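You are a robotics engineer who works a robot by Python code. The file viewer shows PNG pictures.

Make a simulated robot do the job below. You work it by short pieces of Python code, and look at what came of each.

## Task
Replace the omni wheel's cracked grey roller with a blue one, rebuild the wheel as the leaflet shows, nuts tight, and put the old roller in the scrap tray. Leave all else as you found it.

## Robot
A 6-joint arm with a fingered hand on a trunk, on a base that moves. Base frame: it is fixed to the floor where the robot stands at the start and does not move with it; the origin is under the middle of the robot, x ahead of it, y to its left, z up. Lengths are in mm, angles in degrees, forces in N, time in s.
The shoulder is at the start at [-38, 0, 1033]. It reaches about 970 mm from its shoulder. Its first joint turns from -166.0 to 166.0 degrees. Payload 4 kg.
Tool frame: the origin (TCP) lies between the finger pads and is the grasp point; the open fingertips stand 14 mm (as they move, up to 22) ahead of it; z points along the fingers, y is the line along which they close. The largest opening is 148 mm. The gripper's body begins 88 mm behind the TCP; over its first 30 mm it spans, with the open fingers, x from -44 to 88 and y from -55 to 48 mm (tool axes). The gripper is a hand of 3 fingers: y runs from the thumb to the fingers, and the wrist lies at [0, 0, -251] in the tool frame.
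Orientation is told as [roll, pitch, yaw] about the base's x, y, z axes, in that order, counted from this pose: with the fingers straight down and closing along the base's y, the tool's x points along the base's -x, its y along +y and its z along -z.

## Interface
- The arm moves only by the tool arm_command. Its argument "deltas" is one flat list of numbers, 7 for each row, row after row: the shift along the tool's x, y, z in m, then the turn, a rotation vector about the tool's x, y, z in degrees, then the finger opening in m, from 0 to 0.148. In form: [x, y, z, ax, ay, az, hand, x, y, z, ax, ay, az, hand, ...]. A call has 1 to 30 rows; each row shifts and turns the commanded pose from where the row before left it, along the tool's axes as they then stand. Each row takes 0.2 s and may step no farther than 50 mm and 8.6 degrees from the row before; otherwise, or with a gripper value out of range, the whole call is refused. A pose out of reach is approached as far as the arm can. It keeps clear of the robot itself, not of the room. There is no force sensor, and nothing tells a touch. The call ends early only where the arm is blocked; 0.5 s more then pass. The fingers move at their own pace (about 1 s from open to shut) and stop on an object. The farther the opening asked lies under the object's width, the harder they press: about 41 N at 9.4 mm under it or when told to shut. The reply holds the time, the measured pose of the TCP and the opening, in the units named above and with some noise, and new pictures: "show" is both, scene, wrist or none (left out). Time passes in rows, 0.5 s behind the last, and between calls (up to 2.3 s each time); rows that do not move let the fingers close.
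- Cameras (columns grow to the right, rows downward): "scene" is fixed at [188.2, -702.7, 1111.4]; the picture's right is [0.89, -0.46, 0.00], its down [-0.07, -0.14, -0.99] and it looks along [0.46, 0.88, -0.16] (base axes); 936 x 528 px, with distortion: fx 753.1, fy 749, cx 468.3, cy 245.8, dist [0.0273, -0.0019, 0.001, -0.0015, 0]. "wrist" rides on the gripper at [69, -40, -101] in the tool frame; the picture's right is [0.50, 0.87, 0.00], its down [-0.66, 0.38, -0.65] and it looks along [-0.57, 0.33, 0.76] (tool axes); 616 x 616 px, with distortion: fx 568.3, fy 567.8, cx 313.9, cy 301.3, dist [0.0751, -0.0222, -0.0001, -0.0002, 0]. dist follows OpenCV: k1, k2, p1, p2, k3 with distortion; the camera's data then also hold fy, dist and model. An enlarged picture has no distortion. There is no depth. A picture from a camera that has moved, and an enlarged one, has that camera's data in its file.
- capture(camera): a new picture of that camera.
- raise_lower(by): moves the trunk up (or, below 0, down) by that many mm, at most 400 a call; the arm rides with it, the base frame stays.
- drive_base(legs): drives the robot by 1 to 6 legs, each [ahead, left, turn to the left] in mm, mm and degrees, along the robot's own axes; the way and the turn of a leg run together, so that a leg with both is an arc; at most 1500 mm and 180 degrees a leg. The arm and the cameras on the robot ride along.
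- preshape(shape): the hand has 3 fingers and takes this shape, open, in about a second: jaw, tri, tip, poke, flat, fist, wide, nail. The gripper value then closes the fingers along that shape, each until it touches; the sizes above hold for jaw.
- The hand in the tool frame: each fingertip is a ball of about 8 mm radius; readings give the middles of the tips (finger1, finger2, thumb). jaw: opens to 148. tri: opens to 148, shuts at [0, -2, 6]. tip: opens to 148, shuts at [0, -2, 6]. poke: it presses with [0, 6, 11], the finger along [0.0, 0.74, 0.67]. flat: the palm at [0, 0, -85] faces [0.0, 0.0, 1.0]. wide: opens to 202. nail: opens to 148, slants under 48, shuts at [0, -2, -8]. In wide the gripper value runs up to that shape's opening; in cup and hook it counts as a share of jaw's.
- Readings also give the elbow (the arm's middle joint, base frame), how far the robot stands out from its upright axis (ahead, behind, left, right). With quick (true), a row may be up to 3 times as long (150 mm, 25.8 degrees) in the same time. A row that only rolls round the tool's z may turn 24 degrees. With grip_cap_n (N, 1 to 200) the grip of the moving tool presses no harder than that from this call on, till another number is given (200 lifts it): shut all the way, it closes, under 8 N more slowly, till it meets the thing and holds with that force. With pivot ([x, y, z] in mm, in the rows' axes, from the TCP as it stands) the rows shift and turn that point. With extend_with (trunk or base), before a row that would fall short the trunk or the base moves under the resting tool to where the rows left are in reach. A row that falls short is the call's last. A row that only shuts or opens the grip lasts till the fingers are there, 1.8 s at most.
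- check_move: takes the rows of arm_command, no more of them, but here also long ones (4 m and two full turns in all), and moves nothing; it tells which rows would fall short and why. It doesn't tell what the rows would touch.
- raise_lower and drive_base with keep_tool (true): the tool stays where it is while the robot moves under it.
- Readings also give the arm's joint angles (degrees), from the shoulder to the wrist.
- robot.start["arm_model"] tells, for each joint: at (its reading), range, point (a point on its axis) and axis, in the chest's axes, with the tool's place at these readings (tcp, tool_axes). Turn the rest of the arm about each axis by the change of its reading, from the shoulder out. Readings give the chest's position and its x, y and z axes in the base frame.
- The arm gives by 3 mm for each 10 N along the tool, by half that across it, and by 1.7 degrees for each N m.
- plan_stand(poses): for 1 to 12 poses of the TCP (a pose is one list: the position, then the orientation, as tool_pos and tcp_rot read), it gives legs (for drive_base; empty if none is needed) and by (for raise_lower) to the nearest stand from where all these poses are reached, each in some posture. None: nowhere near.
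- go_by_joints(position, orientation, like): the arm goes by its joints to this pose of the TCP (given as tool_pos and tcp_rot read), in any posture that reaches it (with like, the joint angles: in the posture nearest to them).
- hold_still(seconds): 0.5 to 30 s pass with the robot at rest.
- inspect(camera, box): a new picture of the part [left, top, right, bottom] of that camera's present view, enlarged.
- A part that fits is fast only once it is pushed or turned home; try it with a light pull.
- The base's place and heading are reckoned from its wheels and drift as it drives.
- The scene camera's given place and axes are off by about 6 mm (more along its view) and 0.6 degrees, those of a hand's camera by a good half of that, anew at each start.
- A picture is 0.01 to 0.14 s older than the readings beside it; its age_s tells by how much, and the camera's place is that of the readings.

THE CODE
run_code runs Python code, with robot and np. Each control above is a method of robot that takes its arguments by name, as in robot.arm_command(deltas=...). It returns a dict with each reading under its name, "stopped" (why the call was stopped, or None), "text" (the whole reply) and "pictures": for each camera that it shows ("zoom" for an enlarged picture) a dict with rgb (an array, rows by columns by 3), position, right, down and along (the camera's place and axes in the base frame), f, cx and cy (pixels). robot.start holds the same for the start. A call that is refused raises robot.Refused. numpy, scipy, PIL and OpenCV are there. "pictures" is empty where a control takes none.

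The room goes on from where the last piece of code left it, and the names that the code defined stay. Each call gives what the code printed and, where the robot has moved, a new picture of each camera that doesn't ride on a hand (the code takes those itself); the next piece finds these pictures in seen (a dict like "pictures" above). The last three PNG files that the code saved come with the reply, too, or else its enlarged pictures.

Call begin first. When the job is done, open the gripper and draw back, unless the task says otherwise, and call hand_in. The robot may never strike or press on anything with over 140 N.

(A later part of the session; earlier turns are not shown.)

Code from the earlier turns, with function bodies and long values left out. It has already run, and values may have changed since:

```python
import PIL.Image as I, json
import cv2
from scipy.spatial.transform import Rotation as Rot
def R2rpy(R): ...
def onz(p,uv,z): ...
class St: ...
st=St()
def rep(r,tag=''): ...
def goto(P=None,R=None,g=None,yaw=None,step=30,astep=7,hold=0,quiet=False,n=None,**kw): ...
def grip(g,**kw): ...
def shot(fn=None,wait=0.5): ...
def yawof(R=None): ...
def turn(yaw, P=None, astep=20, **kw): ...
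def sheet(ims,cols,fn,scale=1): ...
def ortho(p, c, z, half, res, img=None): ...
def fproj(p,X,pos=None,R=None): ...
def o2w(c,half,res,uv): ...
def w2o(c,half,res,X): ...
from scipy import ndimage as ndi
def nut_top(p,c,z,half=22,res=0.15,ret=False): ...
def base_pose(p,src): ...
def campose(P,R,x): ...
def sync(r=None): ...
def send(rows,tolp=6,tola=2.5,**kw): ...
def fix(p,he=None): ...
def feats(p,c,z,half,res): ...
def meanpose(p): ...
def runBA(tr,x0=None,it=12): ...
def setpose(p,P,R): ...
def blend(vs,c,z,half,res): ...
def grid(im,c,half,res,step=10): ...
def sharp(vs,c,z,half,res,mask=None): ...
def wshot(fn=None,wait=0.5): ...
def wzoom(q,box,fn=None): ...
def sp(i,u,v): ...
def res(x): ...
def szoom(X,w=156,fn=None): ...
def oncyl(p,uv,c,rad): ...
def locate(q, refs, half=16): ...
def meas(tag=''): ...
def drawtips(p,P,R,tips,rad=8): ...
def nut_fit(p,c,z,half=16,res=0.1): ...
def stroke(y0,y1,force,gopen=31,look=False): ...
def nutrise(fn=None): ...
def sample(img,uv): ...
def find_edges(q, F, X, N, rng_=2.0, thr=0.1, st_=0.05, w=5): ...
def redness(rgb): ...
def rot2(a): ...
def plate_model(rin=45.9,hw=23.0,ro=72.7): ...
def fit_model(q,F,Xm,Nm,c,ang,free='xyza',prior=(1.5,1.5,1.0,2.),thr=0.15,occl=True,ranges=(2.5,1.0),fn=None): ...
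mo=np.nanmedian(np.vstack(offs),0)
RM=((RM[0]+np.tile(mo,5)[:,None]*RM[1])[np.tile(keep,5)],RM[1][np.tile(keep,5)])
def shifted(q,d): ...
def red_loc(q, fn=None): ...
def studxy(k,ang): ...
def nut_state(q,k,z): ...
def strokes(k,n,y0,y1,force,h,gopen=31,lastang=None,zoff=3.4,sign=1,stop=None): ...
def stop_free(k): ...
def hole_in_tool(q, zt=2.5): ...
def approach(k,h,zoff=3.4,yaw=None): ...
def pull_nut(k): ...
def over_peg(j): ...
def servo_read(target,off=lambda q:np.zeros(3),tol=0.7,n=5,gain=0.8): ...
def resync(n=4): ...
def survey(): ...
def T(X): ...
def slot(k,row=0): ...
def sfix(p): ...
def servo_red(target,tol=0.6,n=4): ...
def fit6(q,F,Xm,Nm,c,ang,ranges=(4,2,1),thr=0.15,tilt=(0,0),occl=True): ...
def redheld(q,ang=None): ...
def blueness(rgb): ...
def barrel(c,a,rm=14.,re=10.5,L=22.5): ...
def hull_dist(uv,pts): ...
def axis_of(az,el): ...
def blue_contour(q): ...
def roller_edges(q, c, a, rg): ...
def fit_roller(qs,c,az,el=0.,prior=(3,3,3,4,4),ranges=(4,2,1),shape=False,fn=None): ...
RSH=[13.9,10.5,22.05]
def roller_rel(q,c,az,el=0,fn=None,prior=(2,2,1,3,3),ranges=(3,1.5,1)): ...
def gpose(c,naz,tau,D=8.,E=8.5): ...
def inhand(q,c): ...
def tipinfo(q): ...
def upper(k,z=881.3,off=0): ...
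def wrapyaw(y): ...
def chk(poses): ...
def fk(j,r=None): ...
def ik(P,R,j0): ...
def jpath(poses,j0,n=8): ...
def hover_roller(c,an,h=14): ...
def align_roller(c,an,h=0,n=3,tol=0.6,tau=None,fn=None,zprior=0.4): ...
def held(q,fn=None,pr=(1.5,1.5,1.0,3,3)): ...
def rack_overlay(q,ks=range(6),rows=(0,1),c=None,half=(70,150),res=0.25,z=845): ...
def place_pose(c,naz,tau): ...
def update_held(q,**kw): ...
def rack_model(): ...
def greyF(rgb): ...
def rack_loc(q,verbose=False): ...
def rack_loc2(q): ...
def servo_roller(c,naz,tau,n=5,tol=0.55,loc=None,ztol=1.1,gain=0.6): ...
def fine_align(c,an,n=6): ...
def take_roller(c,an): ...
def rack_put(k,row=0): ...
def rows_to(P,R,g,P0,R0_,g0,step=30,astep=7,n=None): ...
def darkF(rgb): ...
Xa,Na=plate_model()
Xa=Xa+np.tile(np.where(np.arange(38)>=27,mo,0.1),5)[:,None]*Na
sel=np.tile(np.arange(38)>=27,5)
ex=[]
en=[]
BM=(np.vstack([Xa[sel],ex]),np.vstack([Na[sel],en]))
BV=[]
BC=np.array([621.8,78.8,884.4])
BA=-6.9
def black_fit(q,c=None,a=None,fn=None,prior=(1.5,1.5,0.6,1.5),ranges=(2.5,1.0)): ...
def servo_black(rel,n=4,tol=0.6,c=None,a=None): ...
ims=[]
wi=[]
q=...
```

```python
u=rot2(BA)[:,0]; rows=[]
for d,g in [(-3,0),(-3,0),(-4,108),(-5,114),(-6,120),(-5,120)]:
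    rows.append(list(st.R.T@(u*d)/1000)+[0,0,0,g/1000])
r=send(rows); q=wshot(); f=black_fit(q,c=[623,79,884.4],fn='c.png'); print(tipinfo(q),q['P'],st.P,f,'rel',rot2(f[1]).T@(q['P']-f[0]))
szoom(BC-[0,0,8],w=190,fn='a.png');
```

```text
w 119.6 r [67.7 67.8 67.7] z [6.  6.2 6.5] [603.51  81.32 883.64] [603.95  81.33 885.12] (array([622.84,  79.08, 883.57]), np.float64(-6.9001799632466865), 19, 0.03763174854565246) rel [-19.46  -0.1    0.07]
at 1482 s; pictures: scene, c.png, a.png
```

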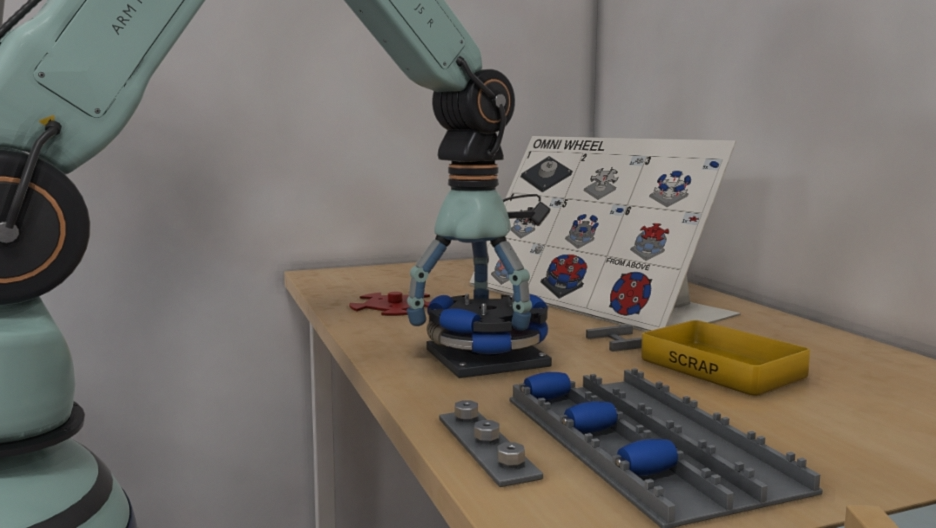

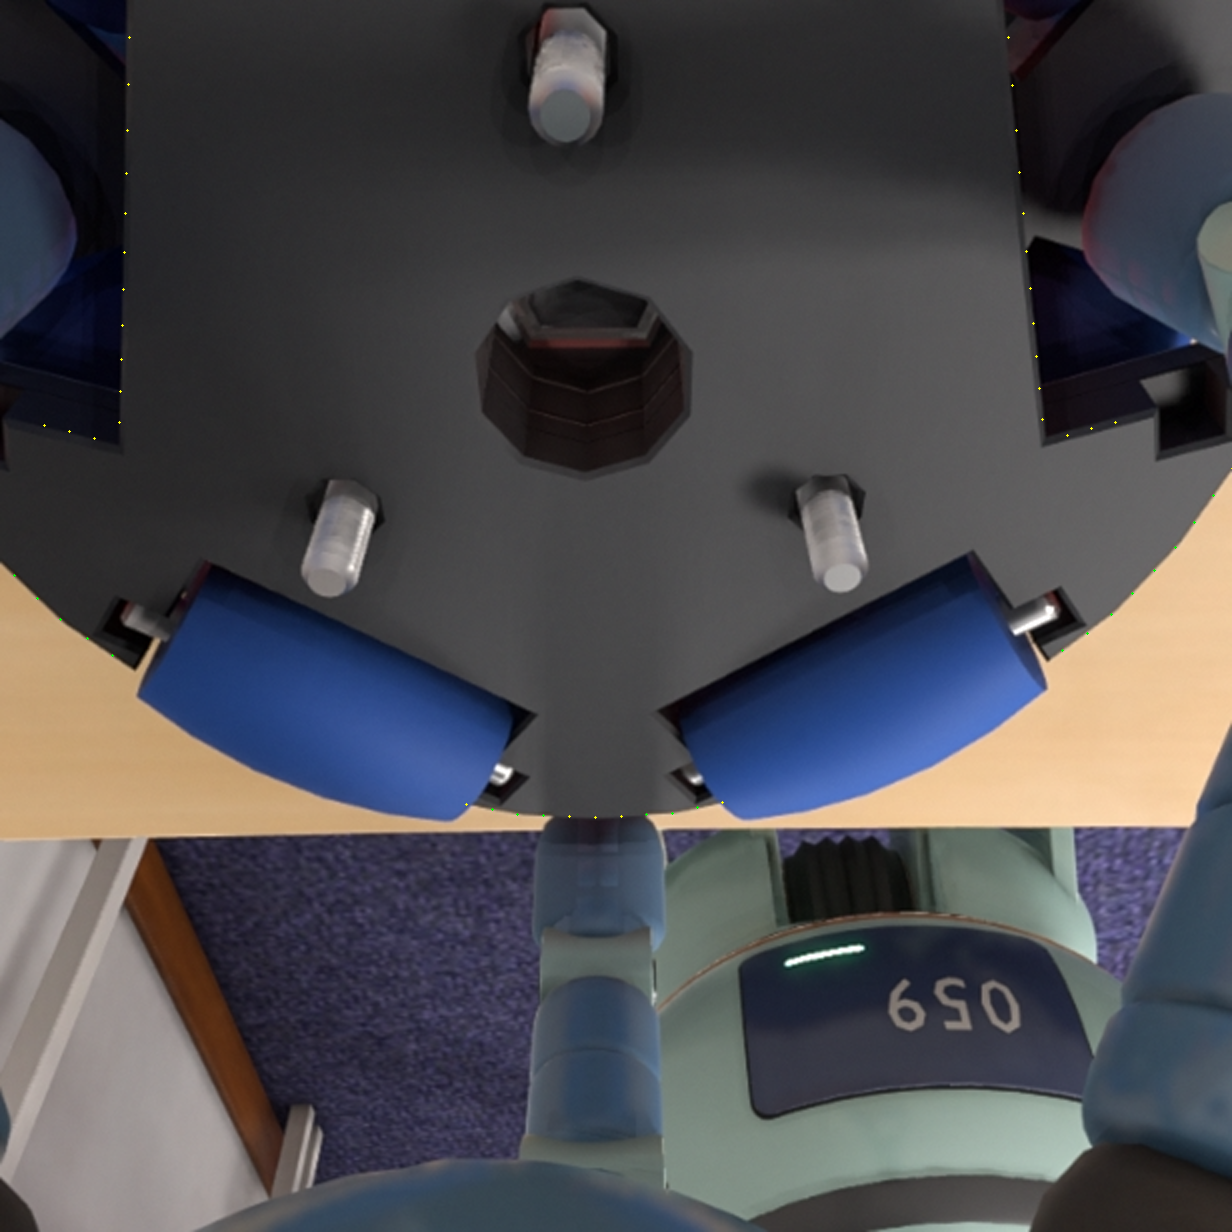

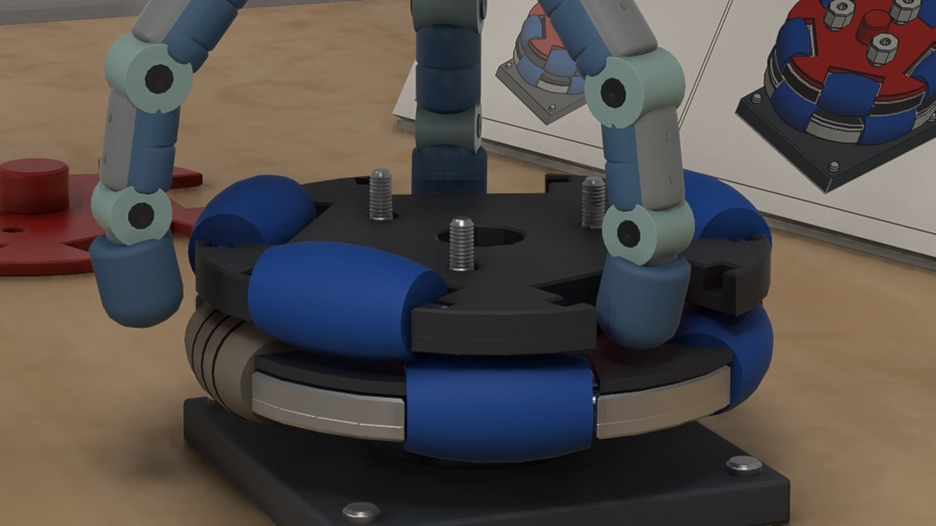

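```python
def logF(rgb):
    f=rgb.astype(np.float32); return np.log(f.mean(2)+10)
def hole_model():
    X=[];N=[]
    for j in range(10):
        a=36*j+18; n=rot2(a)[:,0]; t=rot2(a)[:,1]
        for s in (-2,0,2): X.append(n*11.4+s*t);N.append(-n)
    for k in range(5):
        for t in np.linspace(-19,19,9): X.append(rot2(72*k)@[45.3,t,0]);N.append(rot2(72*k)[:,0])
    return np.array(X),np.array(N)
HM=hole_model(); offs=[]
for q_ in BV:
    f=black_fit(q_); X=HM[0]@rot2(f[1]).T+f[0]+[0,0,0.6];N=HM[1]@rot2(f[1]).T; uv,ok,off=find_edges(q_,logF(q_['rgb']),X,N,1.5,0.12); offs.append(np.where(ok,off,np.nan))
offs=np.array(offs); print(offs[:,:30].reshape(4,10,3)[:,:,1]); print(np.nanmedian(offs[:,30:].reshape(4,5,9),2))
goto(st.P+[0,0,1],quiet=True)
send([[0]*6+[0]],grip_cap_n=12); q=wshot(wait=1); f=black_fit(q,c=[623,79,884.4]); print(tipinfo(q),q['P'],st.P,f,'rel',rot2(f[1]).T@(q['P']-f[0])); QG=q
pa=szoom(BC-[0,0,8],w=190)
goto(st.P+[0,0,3],n=3,quiet=True); q=wshot(); f=black_fit(q,c=[623,79,887]); print(tipinfo(q),q['P'],st.P,f,'rel',rot2(f[1]).T@(q['P']-f[0]))
pb=szoom(BC-[0,0,8],w=190); sheet([pa['rgb'],pb['rgb']],1,'a.png'); sheet([QG['rgb'],q['rgb']],2,'b.png')
```

```text
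[[ 0.87  0.93  0.8   0.73 -0.04  0.13  0.15  0.21  0.78  0.77]
 [ 0.85  0.73  0.36  0.25  0.27  0.23  0.92  0.73  0.87  0.84]
 [ 0.26  0.16 -0.16  0.38  0.81  0.85  0.92  0.98  0.79  0.79]
 [-0.18  0.33  0.91  0.76  0.89  0.93  0.84  0.81  0.38 -0.2 ]]
[[ 0.16  0.27 -0.04  0.82  0.61]
 [ 0.17  0.61 -0.15  0.61  0.25]
 [ 0.45 -0.07 -0.07  0.31  0.14]
 [-0.14  0.61  0.19  0.34  0.59]]
w 100.5 r [56.7 58.7 59.1] z [5.6 6.  5.8] [603.44  80.64 884.82] [603.95  81.33 886.12] (array([623.08,  79.17, 883.63]), np.float64(-6.901359366063187), 16, 0.019418754439018793) rel [-19.67  -0.9    1.18]
w 100.5 r [56.7 58.7 59.1] z [5.6 6.  5.8] [603.57  80.35 887.04] [603.95  81.33 889.12] (array([622.33,  78.98, 885.  ]), np.float64(-6.907038006444032), 16, 0.032494574283739766) rel [-18.79  -0.9    2.04]
at 1486 s; pictures: scene, a.png, b.png
```

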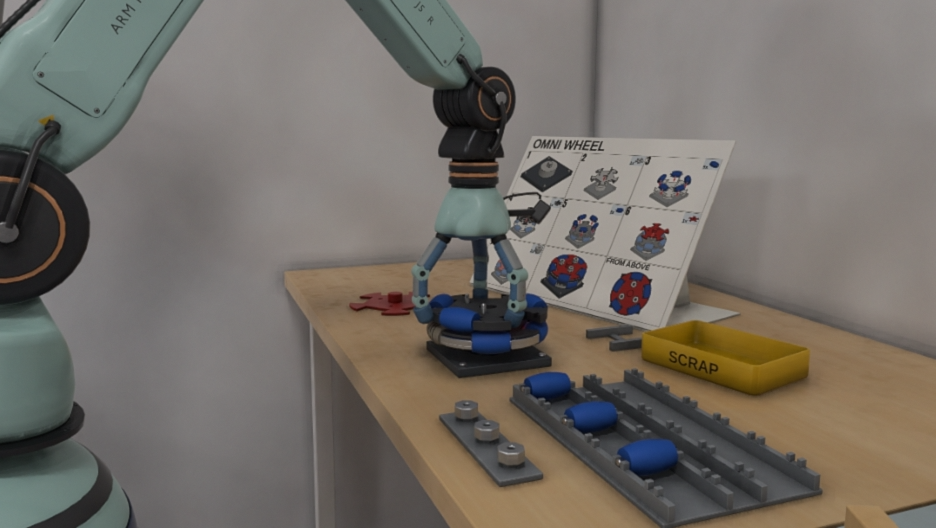

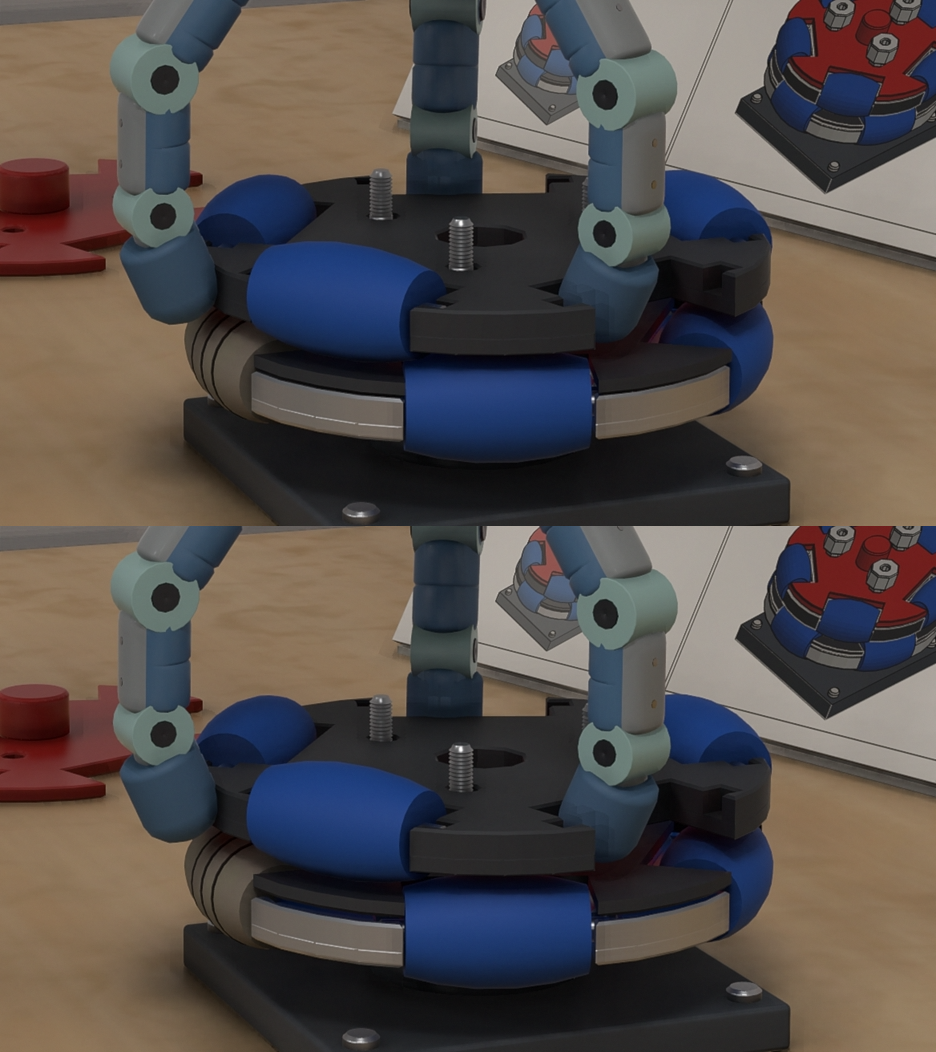

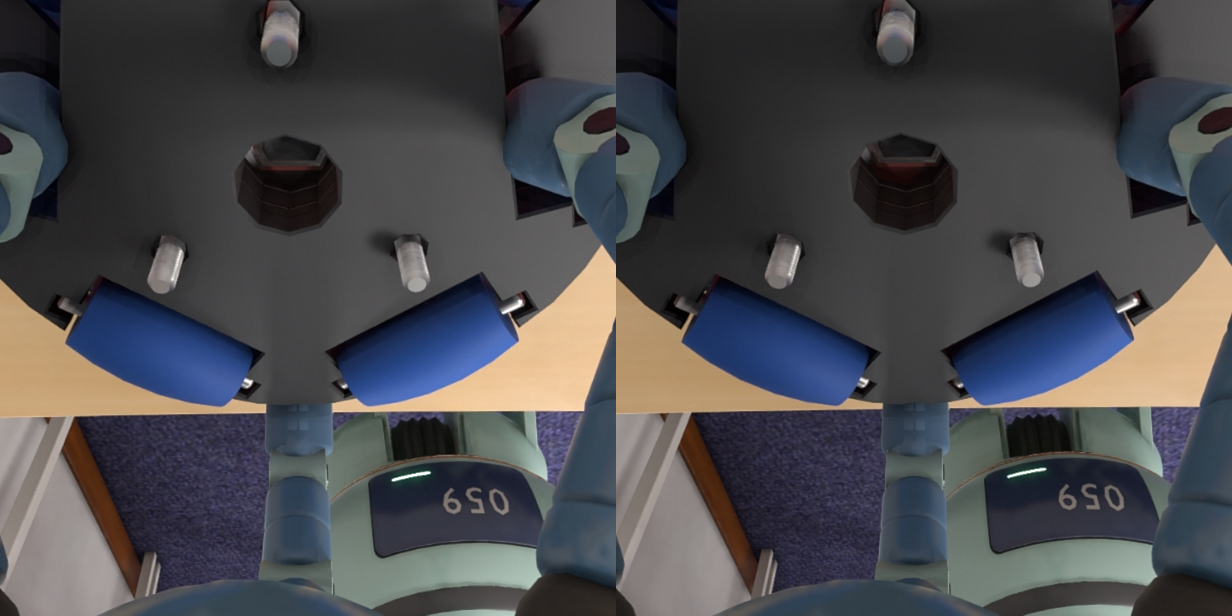

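```python
def sview(): return szoom(BC-[0,0,8],w=190)
def match(im,ref,box,rg=14,up=0):
    u0,v0,u1,v1=box; g=cv2.cvtColor(im,cv2.COLOR_RGB2GRAY).astype(np.float32); T=cv2.cvtColor(ref,cv2.COLOR_RGB2GRAY).astype(np.float32)[v0:v1,u0:u1]
    a=max(v0-rg-up,0); S=g[a:min(v1+rg,g.shape[0]),u0-rg:u1+rg]; m=cv2.matchTemplate(cv2.resize(S,None,fx=3,fy=3,interpolation=cv2.INTER_CUBIC),cv2.resize(T,None,fx=3,fy=3,interpolation=cv2.INTER_CUBIC),cv2.TM_CCOEFF_NORMED)
    _,mx,_,l=cv2.minMaxLoc(m); return np.round([(l[0]/3-rg)/4.2,(v0-a-l[1]/3)/4.05,mx],2)
REF=pa['rgb']
def monitor():
    im=sview()['rgb']; s1=match(im,REF,(255,400,420,450)); s2=match(im,REF,(590,395,745,445)); b=match(im,REF,(260,245,440,340),up=240)
    return s1,s2,b,im
goto(st.P+u*-0.7,quiet=True)
for i in range(13):
    goto(st.P+[0,0,3],n=3,quiet=True); q=wshot(); s1,s2,b,im=monitor(); print('cmd',st.P,'P',q['P'],'silver',s1,s2,'black',b,tipinfo(q))
    if max(s1[1],s2[1])>1.2: print('bottom plate rises'); break
I.fromarray(im).save('a.png'); I.fromarray(q['rgb']).save('b.png')
```

```text
cmd [603.25  81.41 892.12] P [602.36  80.25 891.27] silver [0.24 0.   0.99] [0.16 0.08 0.99] black [-0.16  5.76  0.99] w 100.1 r [56.6 58.2 59.9] z [6.3 5.8 6.2]
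cmd [603.25  81.41 895.12] P [602.15  80.65 894.79] silver [0.24 0.   0.99] [0.16 0.08 0.99] black [-0.79  8.72  0.99] w 100.1 r [56.6 58.2 59.9] z [6.3 5.8 6.2]
cmd [603.25  81.41 898.12] P [602.2   81.67 896.73] silver [0.24 0.   0.99] [0.16 0.08 0.99] black [-0.63 10.95  0.99] w 100.4 r [56.6 58.2 59. ] z [6.3 5.8 6.4]
cmd [603.25  81.41 901.12] P [603.1   80.86 900.09] silver [0.16 0.   0.99] [0.08 0.08 0.99] black [ 0.   14.24  0.99] w 100.2 r [56.6 58.2 60.2] z [6.3 5.8 5.8]
cmd [603.25  81.41 904.12] P [602.81  80.4  903.77] silver [0.16 0.   0.99] [0.08 0.08 0.99] black [ 0.4  17.37  0.99] w 100.2 r [55.8 58.4 60.2] z [5.8 6.9 5.8]
cmd [603.25  81.41 907.12] P [602.89  80.99 906.83] silver [0.16 0.   0.99] [0.08 0.08 0.99] black [ 0.24 22.06  0.93] w 100.2 r [56.9 58.4 60.2] z [6.4 6.9 5.8]
cmd [603.25  81.41 910.12] P [603.59  80.36 910.05] silver [0.16 0.   0.99] [0.08 0.08 0.99] black [ 0.32 24.44  0.94] w 100.2 r [56.9 58.8 60.2] z [6.4 6.4 5.8]
cmd [603.25  81.41 913.12] P [602.65  81.57 913.18] silver [0.16 0.   0.99] [0.08 0.08 0.99] black [ 0.   27.74  0.95] w 100.1 r [56.9 58.8 60.2] z [6.4 6.4 5.8]
cmd [603.25  81.41 916.12] P [602.75  80.56 915.64] silver [0.16 0.   0.99] [0.08 0.08 0.99] black [-0.48 31.19  0.94] w 99.9 r [56.9 58.8 60.2] z [6.4 6.4 5.8]
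cmd [603.25  81.41 919.12] P [602.81  80.76 918.81] silver [0.16 0.   0.99] [0.08 0.08 0.99] black [ 0.   34.16  0.95] w 99.5 r [56.5 58.8 60.2] z [5.9 6.4 5.8]
cmd [603.25  81.41 922.12] P [603.24  80.46 922.64] silver [0.16 0.   0.99] [0.08 0.08 0.99] black [ 0.32 37.7   0.95] w 99.5 r [56.5 58.8 60.2] z [5.9 6.4 5.8]
cmd [603.25  81.41 925.12] P [602.82  80.7  925.57] silver [0.16 0.   0.99] [0.08 0.08 0.99] black [ 0.08 40.41  0.95] w 99.5 r [56.5 58.8 60.2] z [5.9 6.4 5.8]
cmd [603.25  81.41 928.12] P [602.62  81.36 928.02] silver [0.16 0.   0.99] [0.08 0.08 0.99] black [ 0.16 42.47  0.95] w 99.5 r [56.5 58.8 60.2] z [5.9 6.4 5.8]
at 1505 s; pictures: scene, a.png, b.png
```

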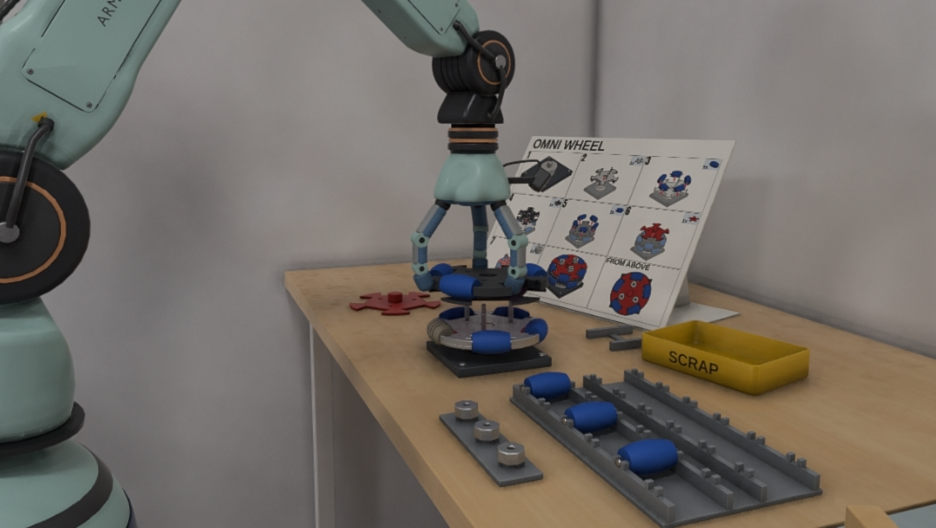

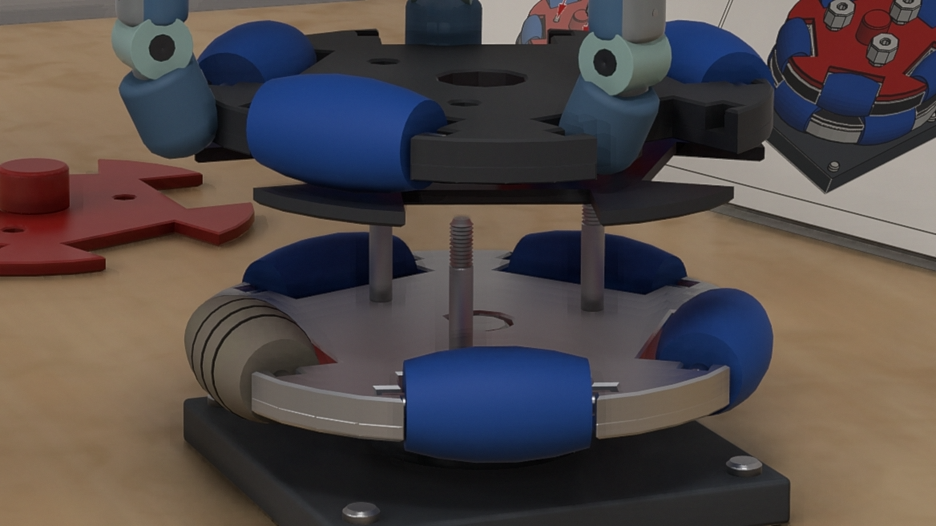

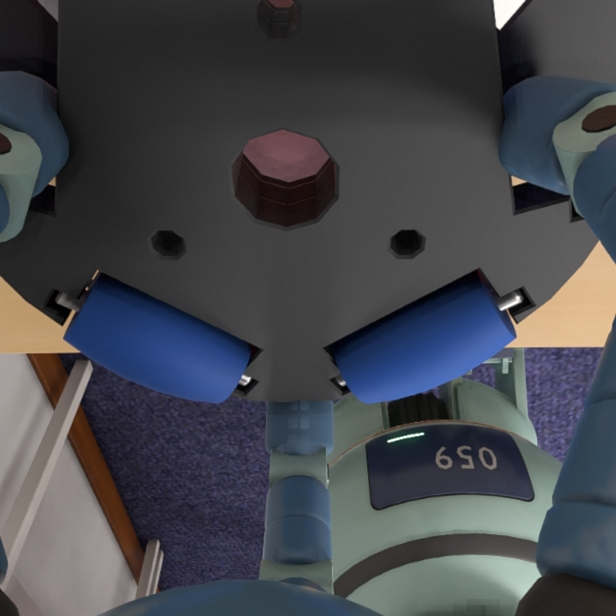

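```python
import inspect as _i
print(st.P, st.yaw, st.g)
r=robot.capture(camera='scene')
from PIL import Image
Image.fromarray(r['pictures']['scene']['rgb']).save('s.png')
q=wshot('w.png')
```

```text
[603.25  81.41 928.12] -216.8 0.0
at 1505 s; pictures: scene, s.png, w.png
```

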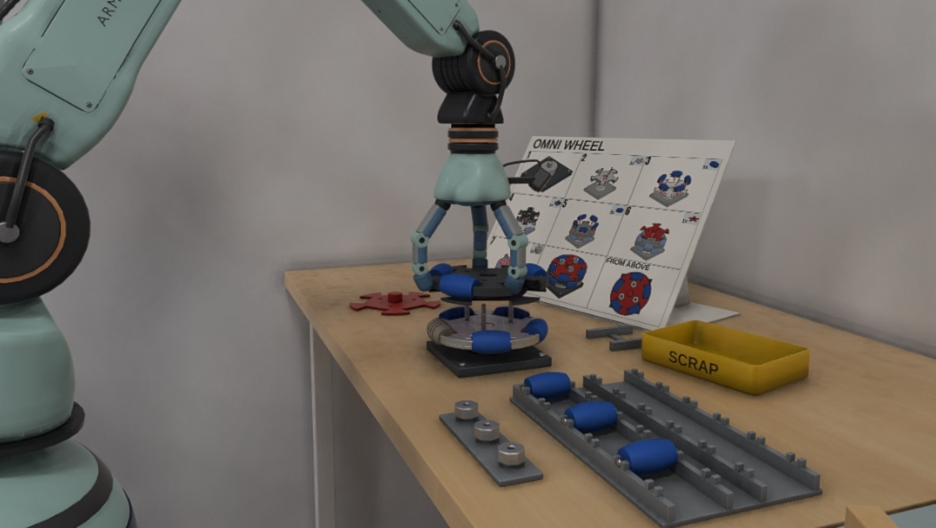

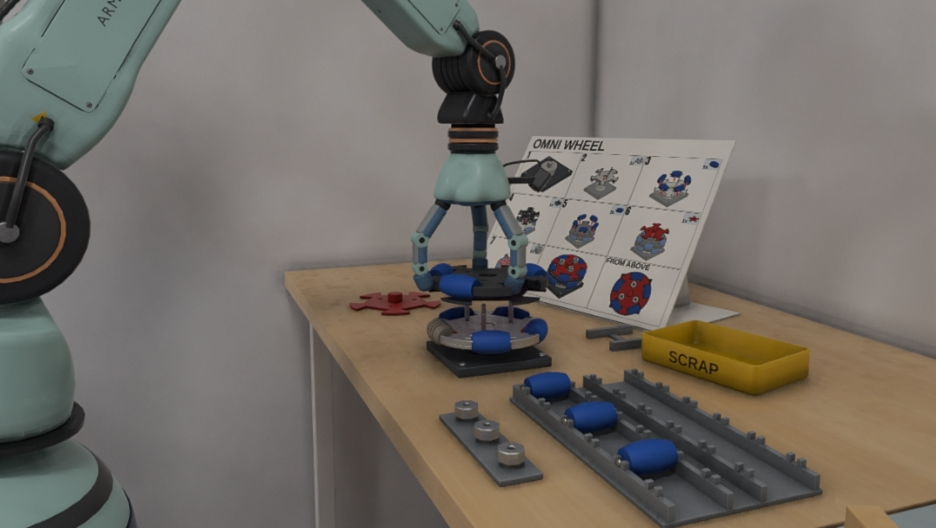

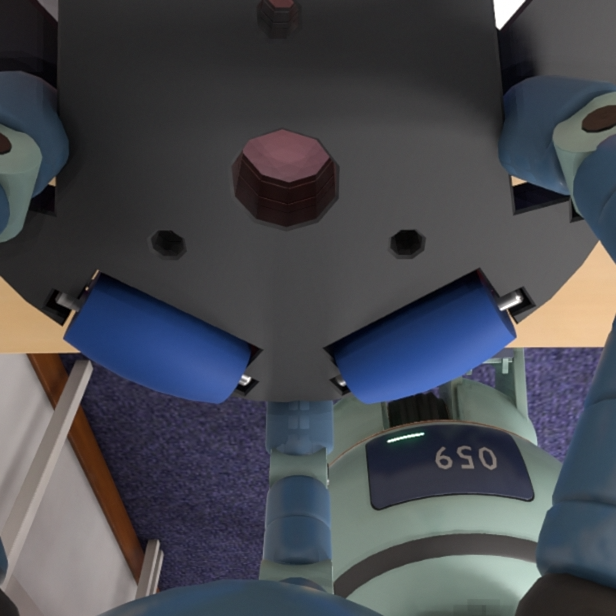

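```python
goto(st.P+[0,0,20],step=5)
import cv2
p=szoom([735,240,821],w=400)
im=p['rgb'].copy()
for a in np.arange(0,360,3):
    u=fproj(p,np.array([735,240,821.])+76*rot2(a)[:,0])[0]; cv2.circle(im,(int(u[0]),int(u[1])),1,(0,255,0),-1)
Image.fromarray(im).save('a.png')
```

```text
t=1506.6 pos [602.4, 80.0, 947.8] rot [0.2, 0.0, 143.2] g 99.6 err [-0.85 -1.41 -0.32] j [-10.7, 11.9, 0.0, 102.6, -2.6, 55.2, 138.6] 
at 1507 s; pictures: scene, a.png
```

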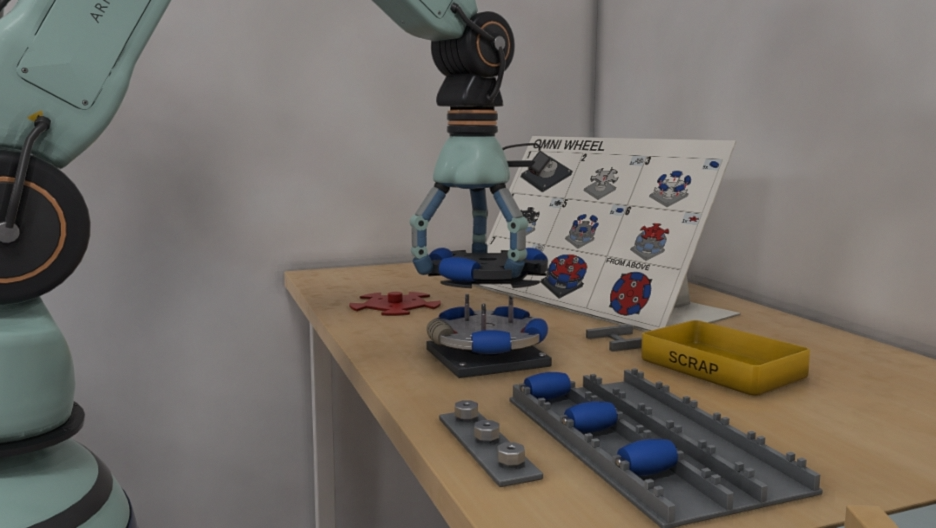

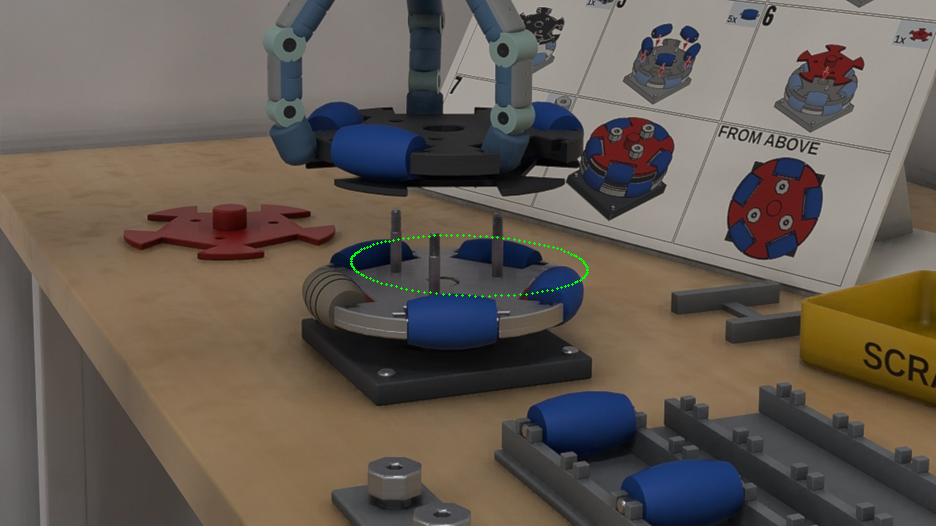

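```python
print(onz(p,(420,190),821),onz(p,(850,292),821))
d=np.array([735,240])-np.array([622.4,78.5])
P1=st.P+np.r_[d,0]; P2=P1.copy(); P2[2]=843.5
print(P1,chk([(P1,st.R),(P2,st.R)]))
print(jpath([(P1,st.R),(P2,st.R)],st.last['joints'] if 'joints' in st.last else None) if 'joints' in st.last else st.last.keys())
```

```text
[812.12 448.59 821.  ] [919.87  89.56 821.  ]
[715.85 242.91 948.12] every row is in reach
fingertips at the last pose, as now bent (base frame): [[738.0, 190.0, 837.0], [657.0, 249.0, 837.0], [751.0, 291.0, 837.0]]
dict_keys(['stopped', 'text', 'time', 'tool_pos', 'tcp_rot', 'grip_width', 'shape', 'fingertips', 'joint angles', 'elbow', "joints allow a turn about the tool's z of", 'trunk travel left (down, up)', 'robot x, y, heading', 'stands out', 'chest position', 'chest axes', 'pictures'])
at 1507 s; pictures: scene
```

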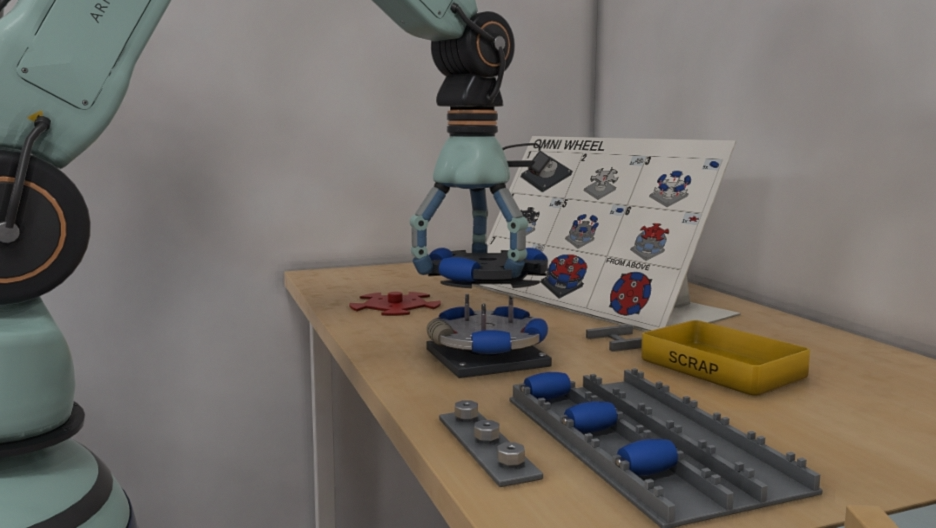

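```python
def smooth(P,n,R=None,**kw):
    # eased straight move
    P0=st.P.copy(); R0=st.R.copy(); R=R0 if R is None else R
    s=(1-np.cos(np.linspace(0,np.pi,n+1)))/2
    dr=Rot.from_matrix(R0.T@R).as_rotvec()
    rows=[]; Pp,Rp=P0,R0
    for t in s[1:]:
        Pn=P0+(np.array(P,float)-P0)*t; Rn=R0@Rot.from_rotvec(dr*t).as_matrix()
        rows.append(list(Rp.T@(Pn-Pp)/1000)+list(Rot.from_matrix(Rp.T@Rn).as_rotvec(degrees=True))+[st.g/1000]); Pp,Rp=Pn,Rn
    r=send(rows,**kw); return r
r=smooth(P1,24); rep(r)
r=smooth([P1[0],P1[1],856],14); rep(r)
q=wshot('w.png'); print(q['P'],R2rpy(q['R']))
p=szoom([735,240,840],w=250,fn='a.png')
```

```text
t=1511.5 pos [715.8, 242.6, 948.8] rot [0.3, 0.0, 143.2] g 99.6 err [-0.05 -0.31  0.68] j [-24.1, 36.2, 0.0, 61.4, -4.6, 72.9, 151.7] 
 t=1514.6 pos [714.4, 242.4, 855.1] rot [0.3, 0.0, 143.2] g 99.5 err [-1.45 -0.51 -0.9 ] j [-23.4, 41.2, 0.0, 67.7, -4.9, 61.6, 152.0] 
[714.4  242.39 854.93] [  0.22  -0.04 143.3 ]
at 1515 s; pictures: scene, w.png, a.png
```

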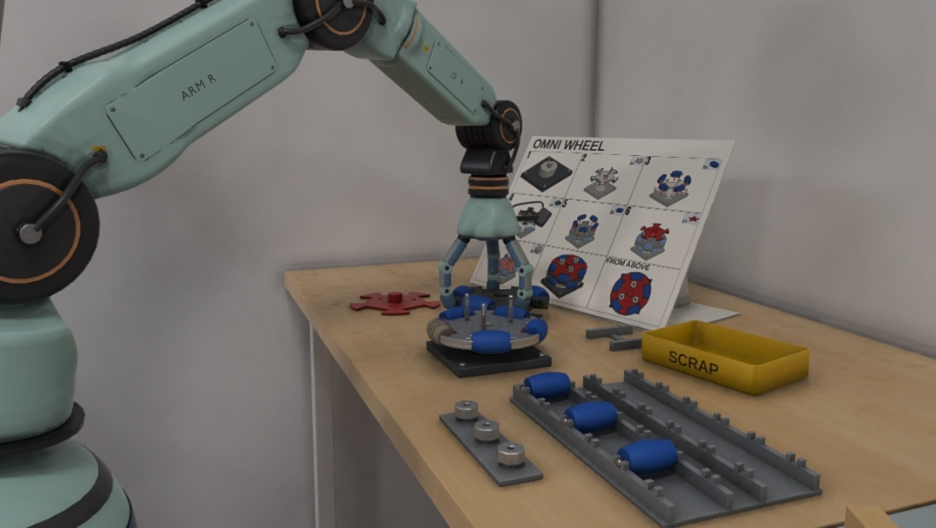

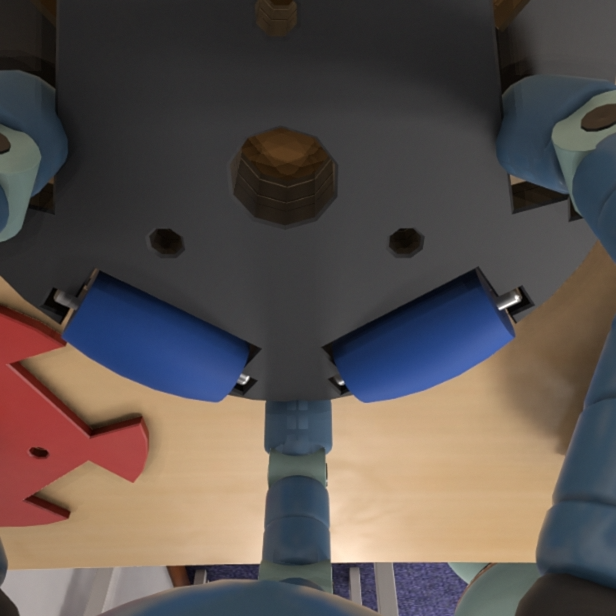

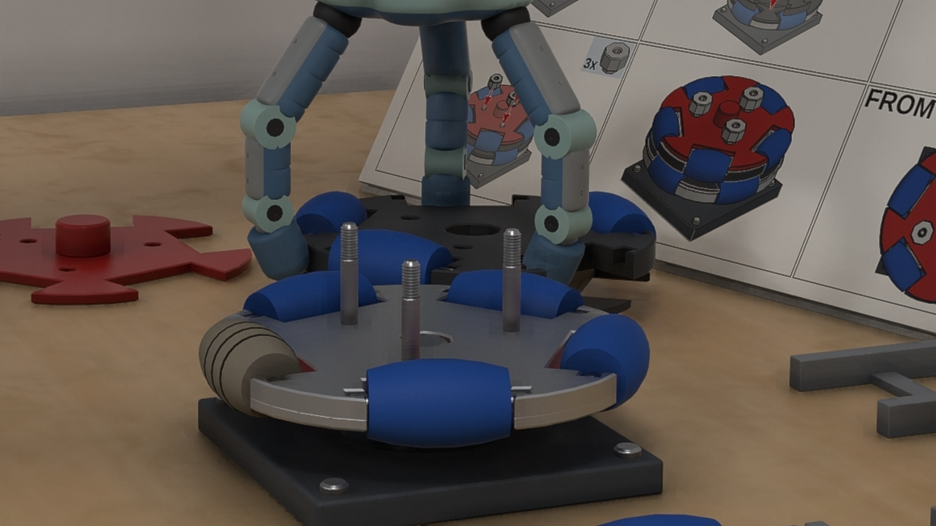

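```python
def shift(a,b,box,m=20):
    l,t,r_,bt=box
    A=cv2.cvtColor(a,cv2.COLOR_RGB2GRAY).astype(np.float32); B=cv2.cvtColor(b,cv2.COLOR_RGB2GRAY).astype(np.float32)
    T=A[t:bt,l:r_]; S=B[max(t-m,0):bt+m,max(l-m,0):r_+m]
    c=cv2.matchTemplate(S,T,cv2.TM_CCOEFF_NORMED); y,x=np.unravel_index(c.argmax(),c.shape)
    def sub(v,i): 
        return 0 if i==0 or i==len(v)-1 else 0.5*(v[i-1]-v[i+1])/(v[i-1]-2*v[i]+v[i+1])
    return np.round([x+sub(c[y],x)-(l-max(l-m,0)),y+sub(c[:,x],y)-(t-max(t-m,0)),c.max()],2)
Q0=q
for z in [848,846,844.5,843.5,842.5]:
    goto([st.P[0],st.P[1],z],step=2,quiet=True); q=wshot('w.png')
    print(z,q['P'],R2rpy(q['R']),[shift(Q0['rgb'],q['rgb'],b) for b in [(140,220,200,275),(380,220,440,275),(245,22,310,50),(215,335,270,392)]],st.last['grip_width'])
```

```text
848 [714.87 242.55 847.52] [  0.24   0.02 143.26] [array([-0.01, -0.05,  1.  ]), array([-0.03, -0.09,  1.  ]), array([ 0.02, -0.36,  0.74]), array([ 0.  , -0.03,  1.  ])] 99.1
846 [715.21 241.67 845.48] [  0.22  -0.04 143.27] [array([-0.01, -0.05,  1.  ]), array([-0.05, -0.11,  1.  ]), array([-0.11, -0.45,  0.69]), array([-0.  , -0.04,  1.  ])] 99.1
844.5 [714.77 241.98 843.47] [  0.08   0.09 143.28] [array([-0.02,  0.6 ,  0.99]), array([0.11, 0.27, 1.  ]), array([-0.07,  0.57,  0.59]), array([ 0.02, -0.3 ,  0.99])] 99.1
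843.5 [714.46 241.56 843.29] [  0.     0.05 143.28] [array([-0.14,  0.9 ,  1.  ]), array([0.18, 0.46, 0.99]), array([0.01, 0.74, 0.64]), array([ 0.04, -0.23,  0.99])] 99.1
842.5 [715.23 242.19 843.27] [ -0.     0.07 143.37] [array([-2.49,  1.07,  0.99]), array([-1.27,  0.48,  0.99]), array([-2.63, -0.27,  0.57]), array([-1.36,  0.13,  0.98])] 98.6
at 1521 s; pictures: scene, w.png
```

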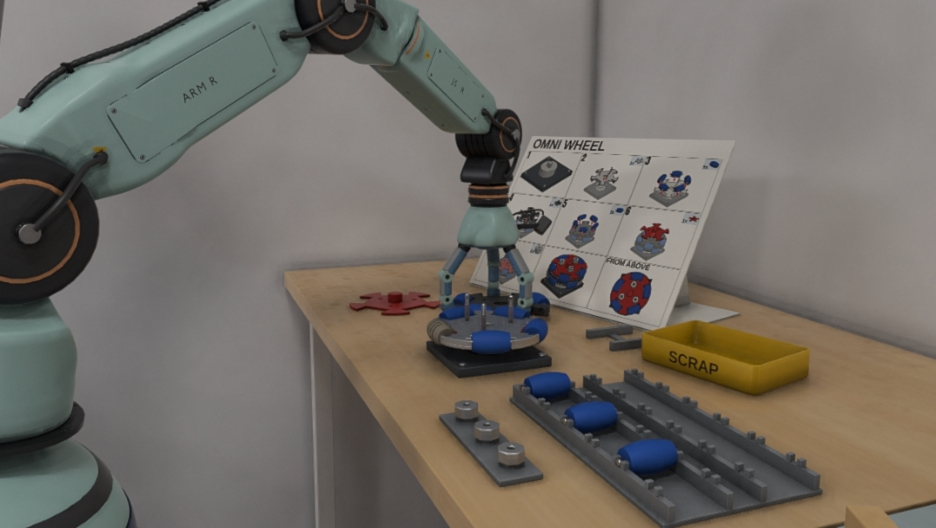

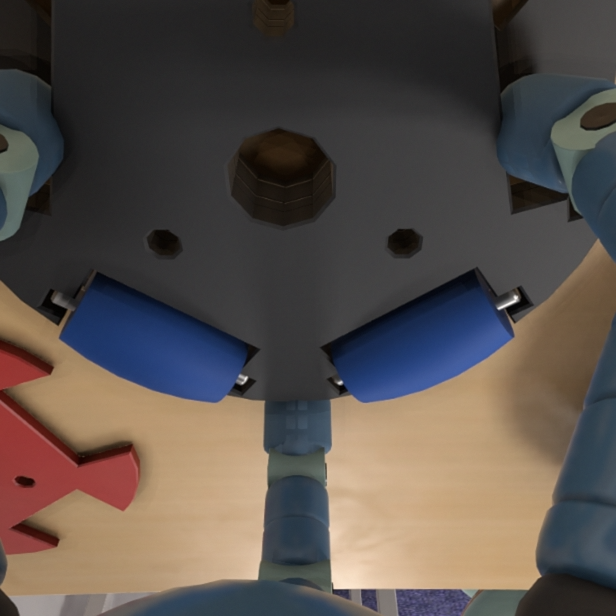

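```python
goto([st.P[0],st.P[1],843.8],quiet=True)
q=wshot(); QB0=q; PB_hand=q['P'].copy(); PB_cmd=st.P.copy()
grip(108); grip(120)
q=wshot('w.png'); QB1=q
f=black_fit(q,c=np.r_[BC[:2]+d,BC[2]-41.5],a=BA,fn='a.png'); print(f, BC, BA)
BT=f
smooth(st.P+[0,0,70],12)
q=wshot('w2.png')
```

```text
grip 108.7 tips [[54.2, 29.9, 6.7], [-53.6, 31.4, 6.0], [0.0, -62.8, 5.7]] pos [715.0, 242.3, 843.4] [0.2, 0.1, 143.3]
grip 118.8 tips [[58.9, 34.5, 6.2], [-58.3, 33.9, 5.9], [-0.1, -68.2, 5.6]] pos [714.9, 242.2, 843.4] [0.2, 0.1, 143.3]
(array([736.27, 241.23, 842.19]), np.float64(-6.889856057810971), 21, 0.03719369573639965) [621.8  78.8 884.4] -6.9
at 1527 s; pictures: scene, w.png, a.png, w2.png
```

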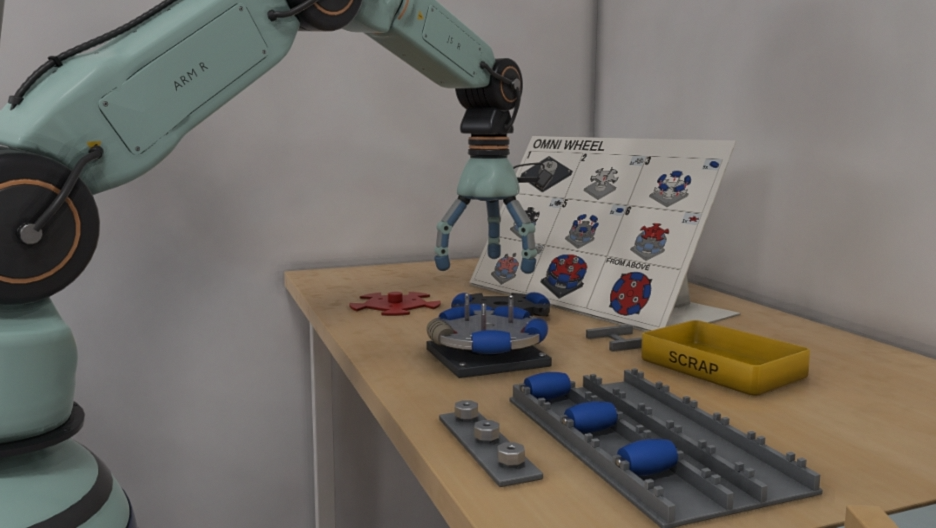

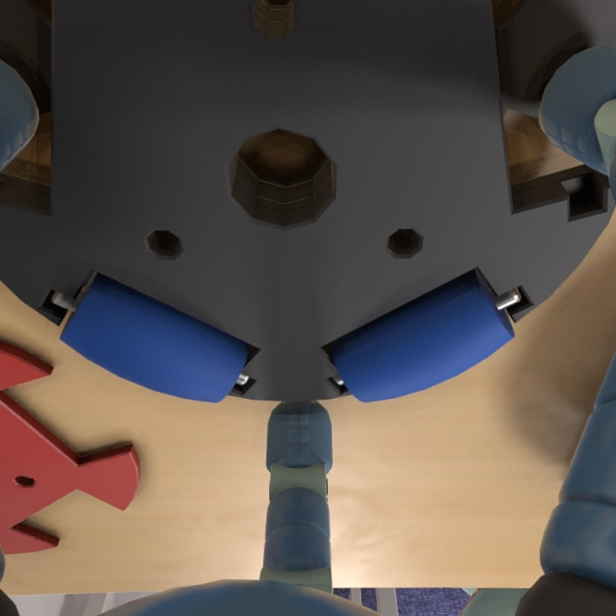

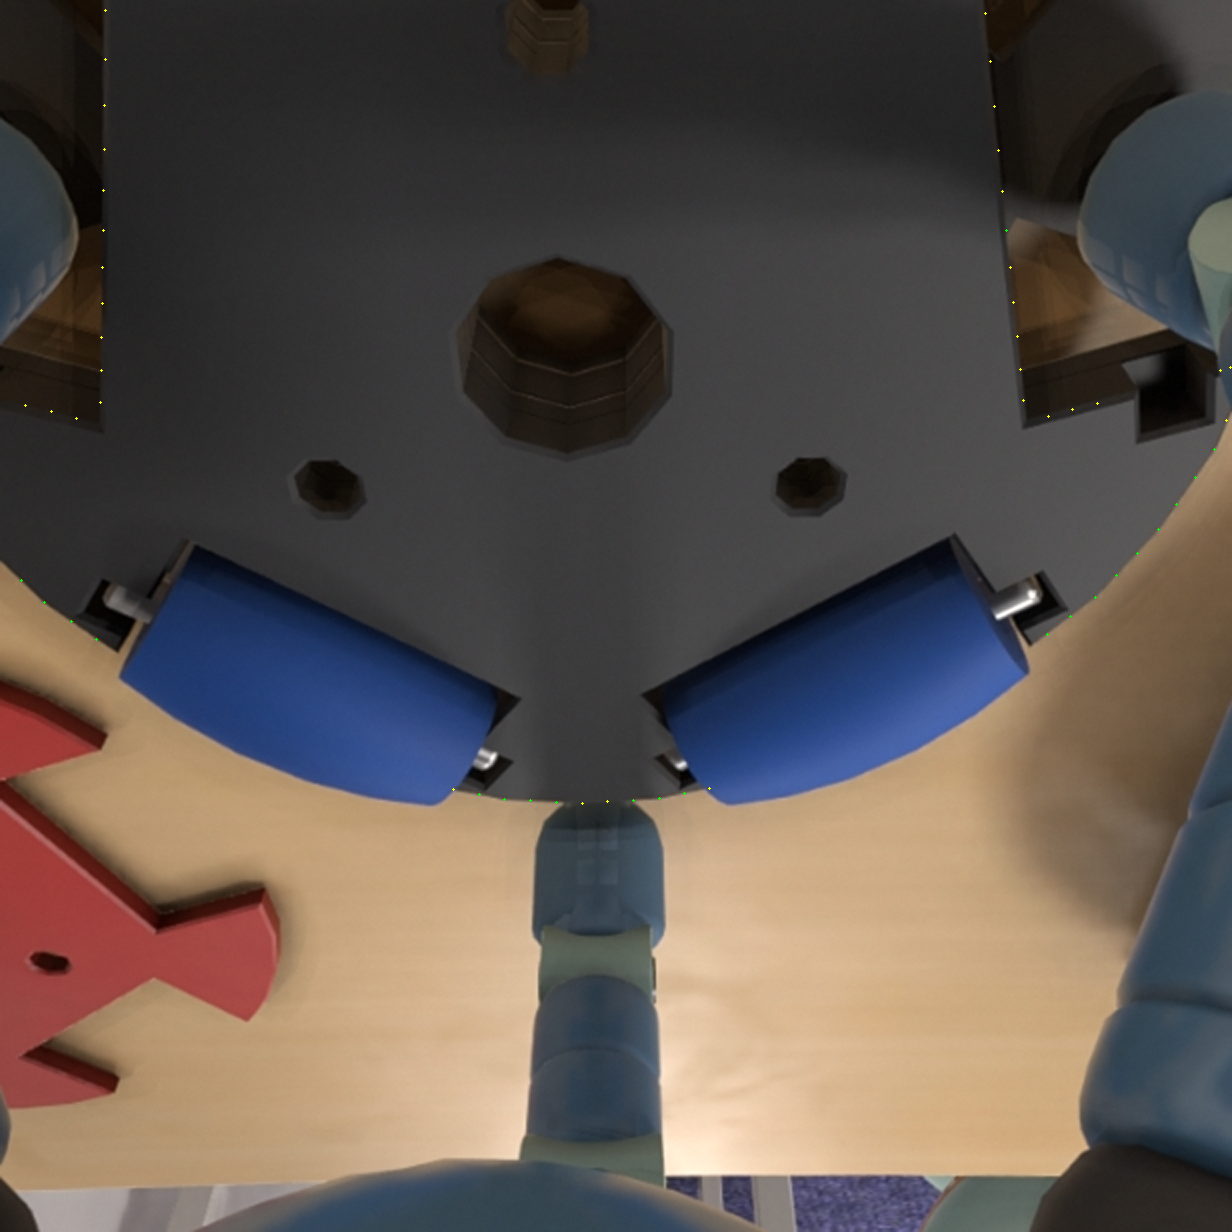

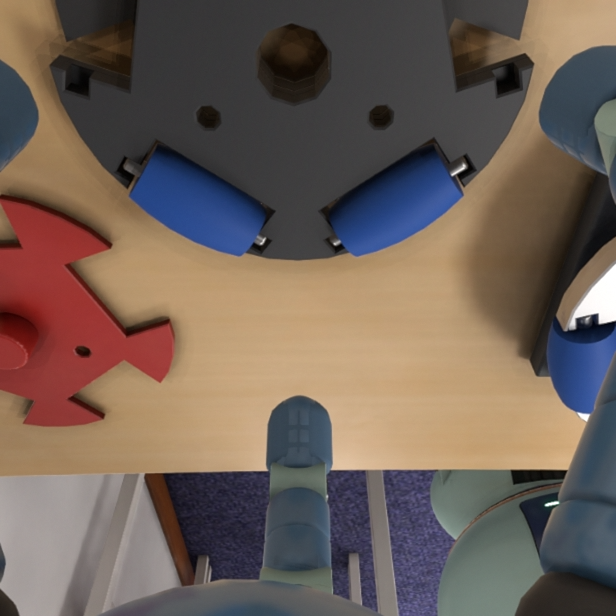

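```python
smooth([st.P[0],st.P[1],965],8)
smooth([610,80,965],14)
r=robot.preshape(shape='jaw'); st.g=148; print(r['grip_width'],r['fingertips'],r['tool_pos'])
grip(120)
smooth([600,80,935],8)
q=wshot('w.png'); QL0=q
im=ortho(q,(622,78),862,95,0.2); Image.fromarray(im).save('a.png')
print(RSH)
```

```text
147.7 [[70.8, 40.8, 6.4], [-71.5, 41.8, 5.8], [0.3, -81.8, 6.5]] [609.0, 79.5, 963.6]
grip 117.9 tips [[57.4, 34.1, 6.4], [-60.1, 34.1, 5.4], [0.3, -66.7, 6.3]] pos [609.0, 79.5, 963.6] [0.2, 0.1, 143.3]
[13.9, 10.5, 22.05]
at 1537 s; pictures: scene, w.png, a.png
```

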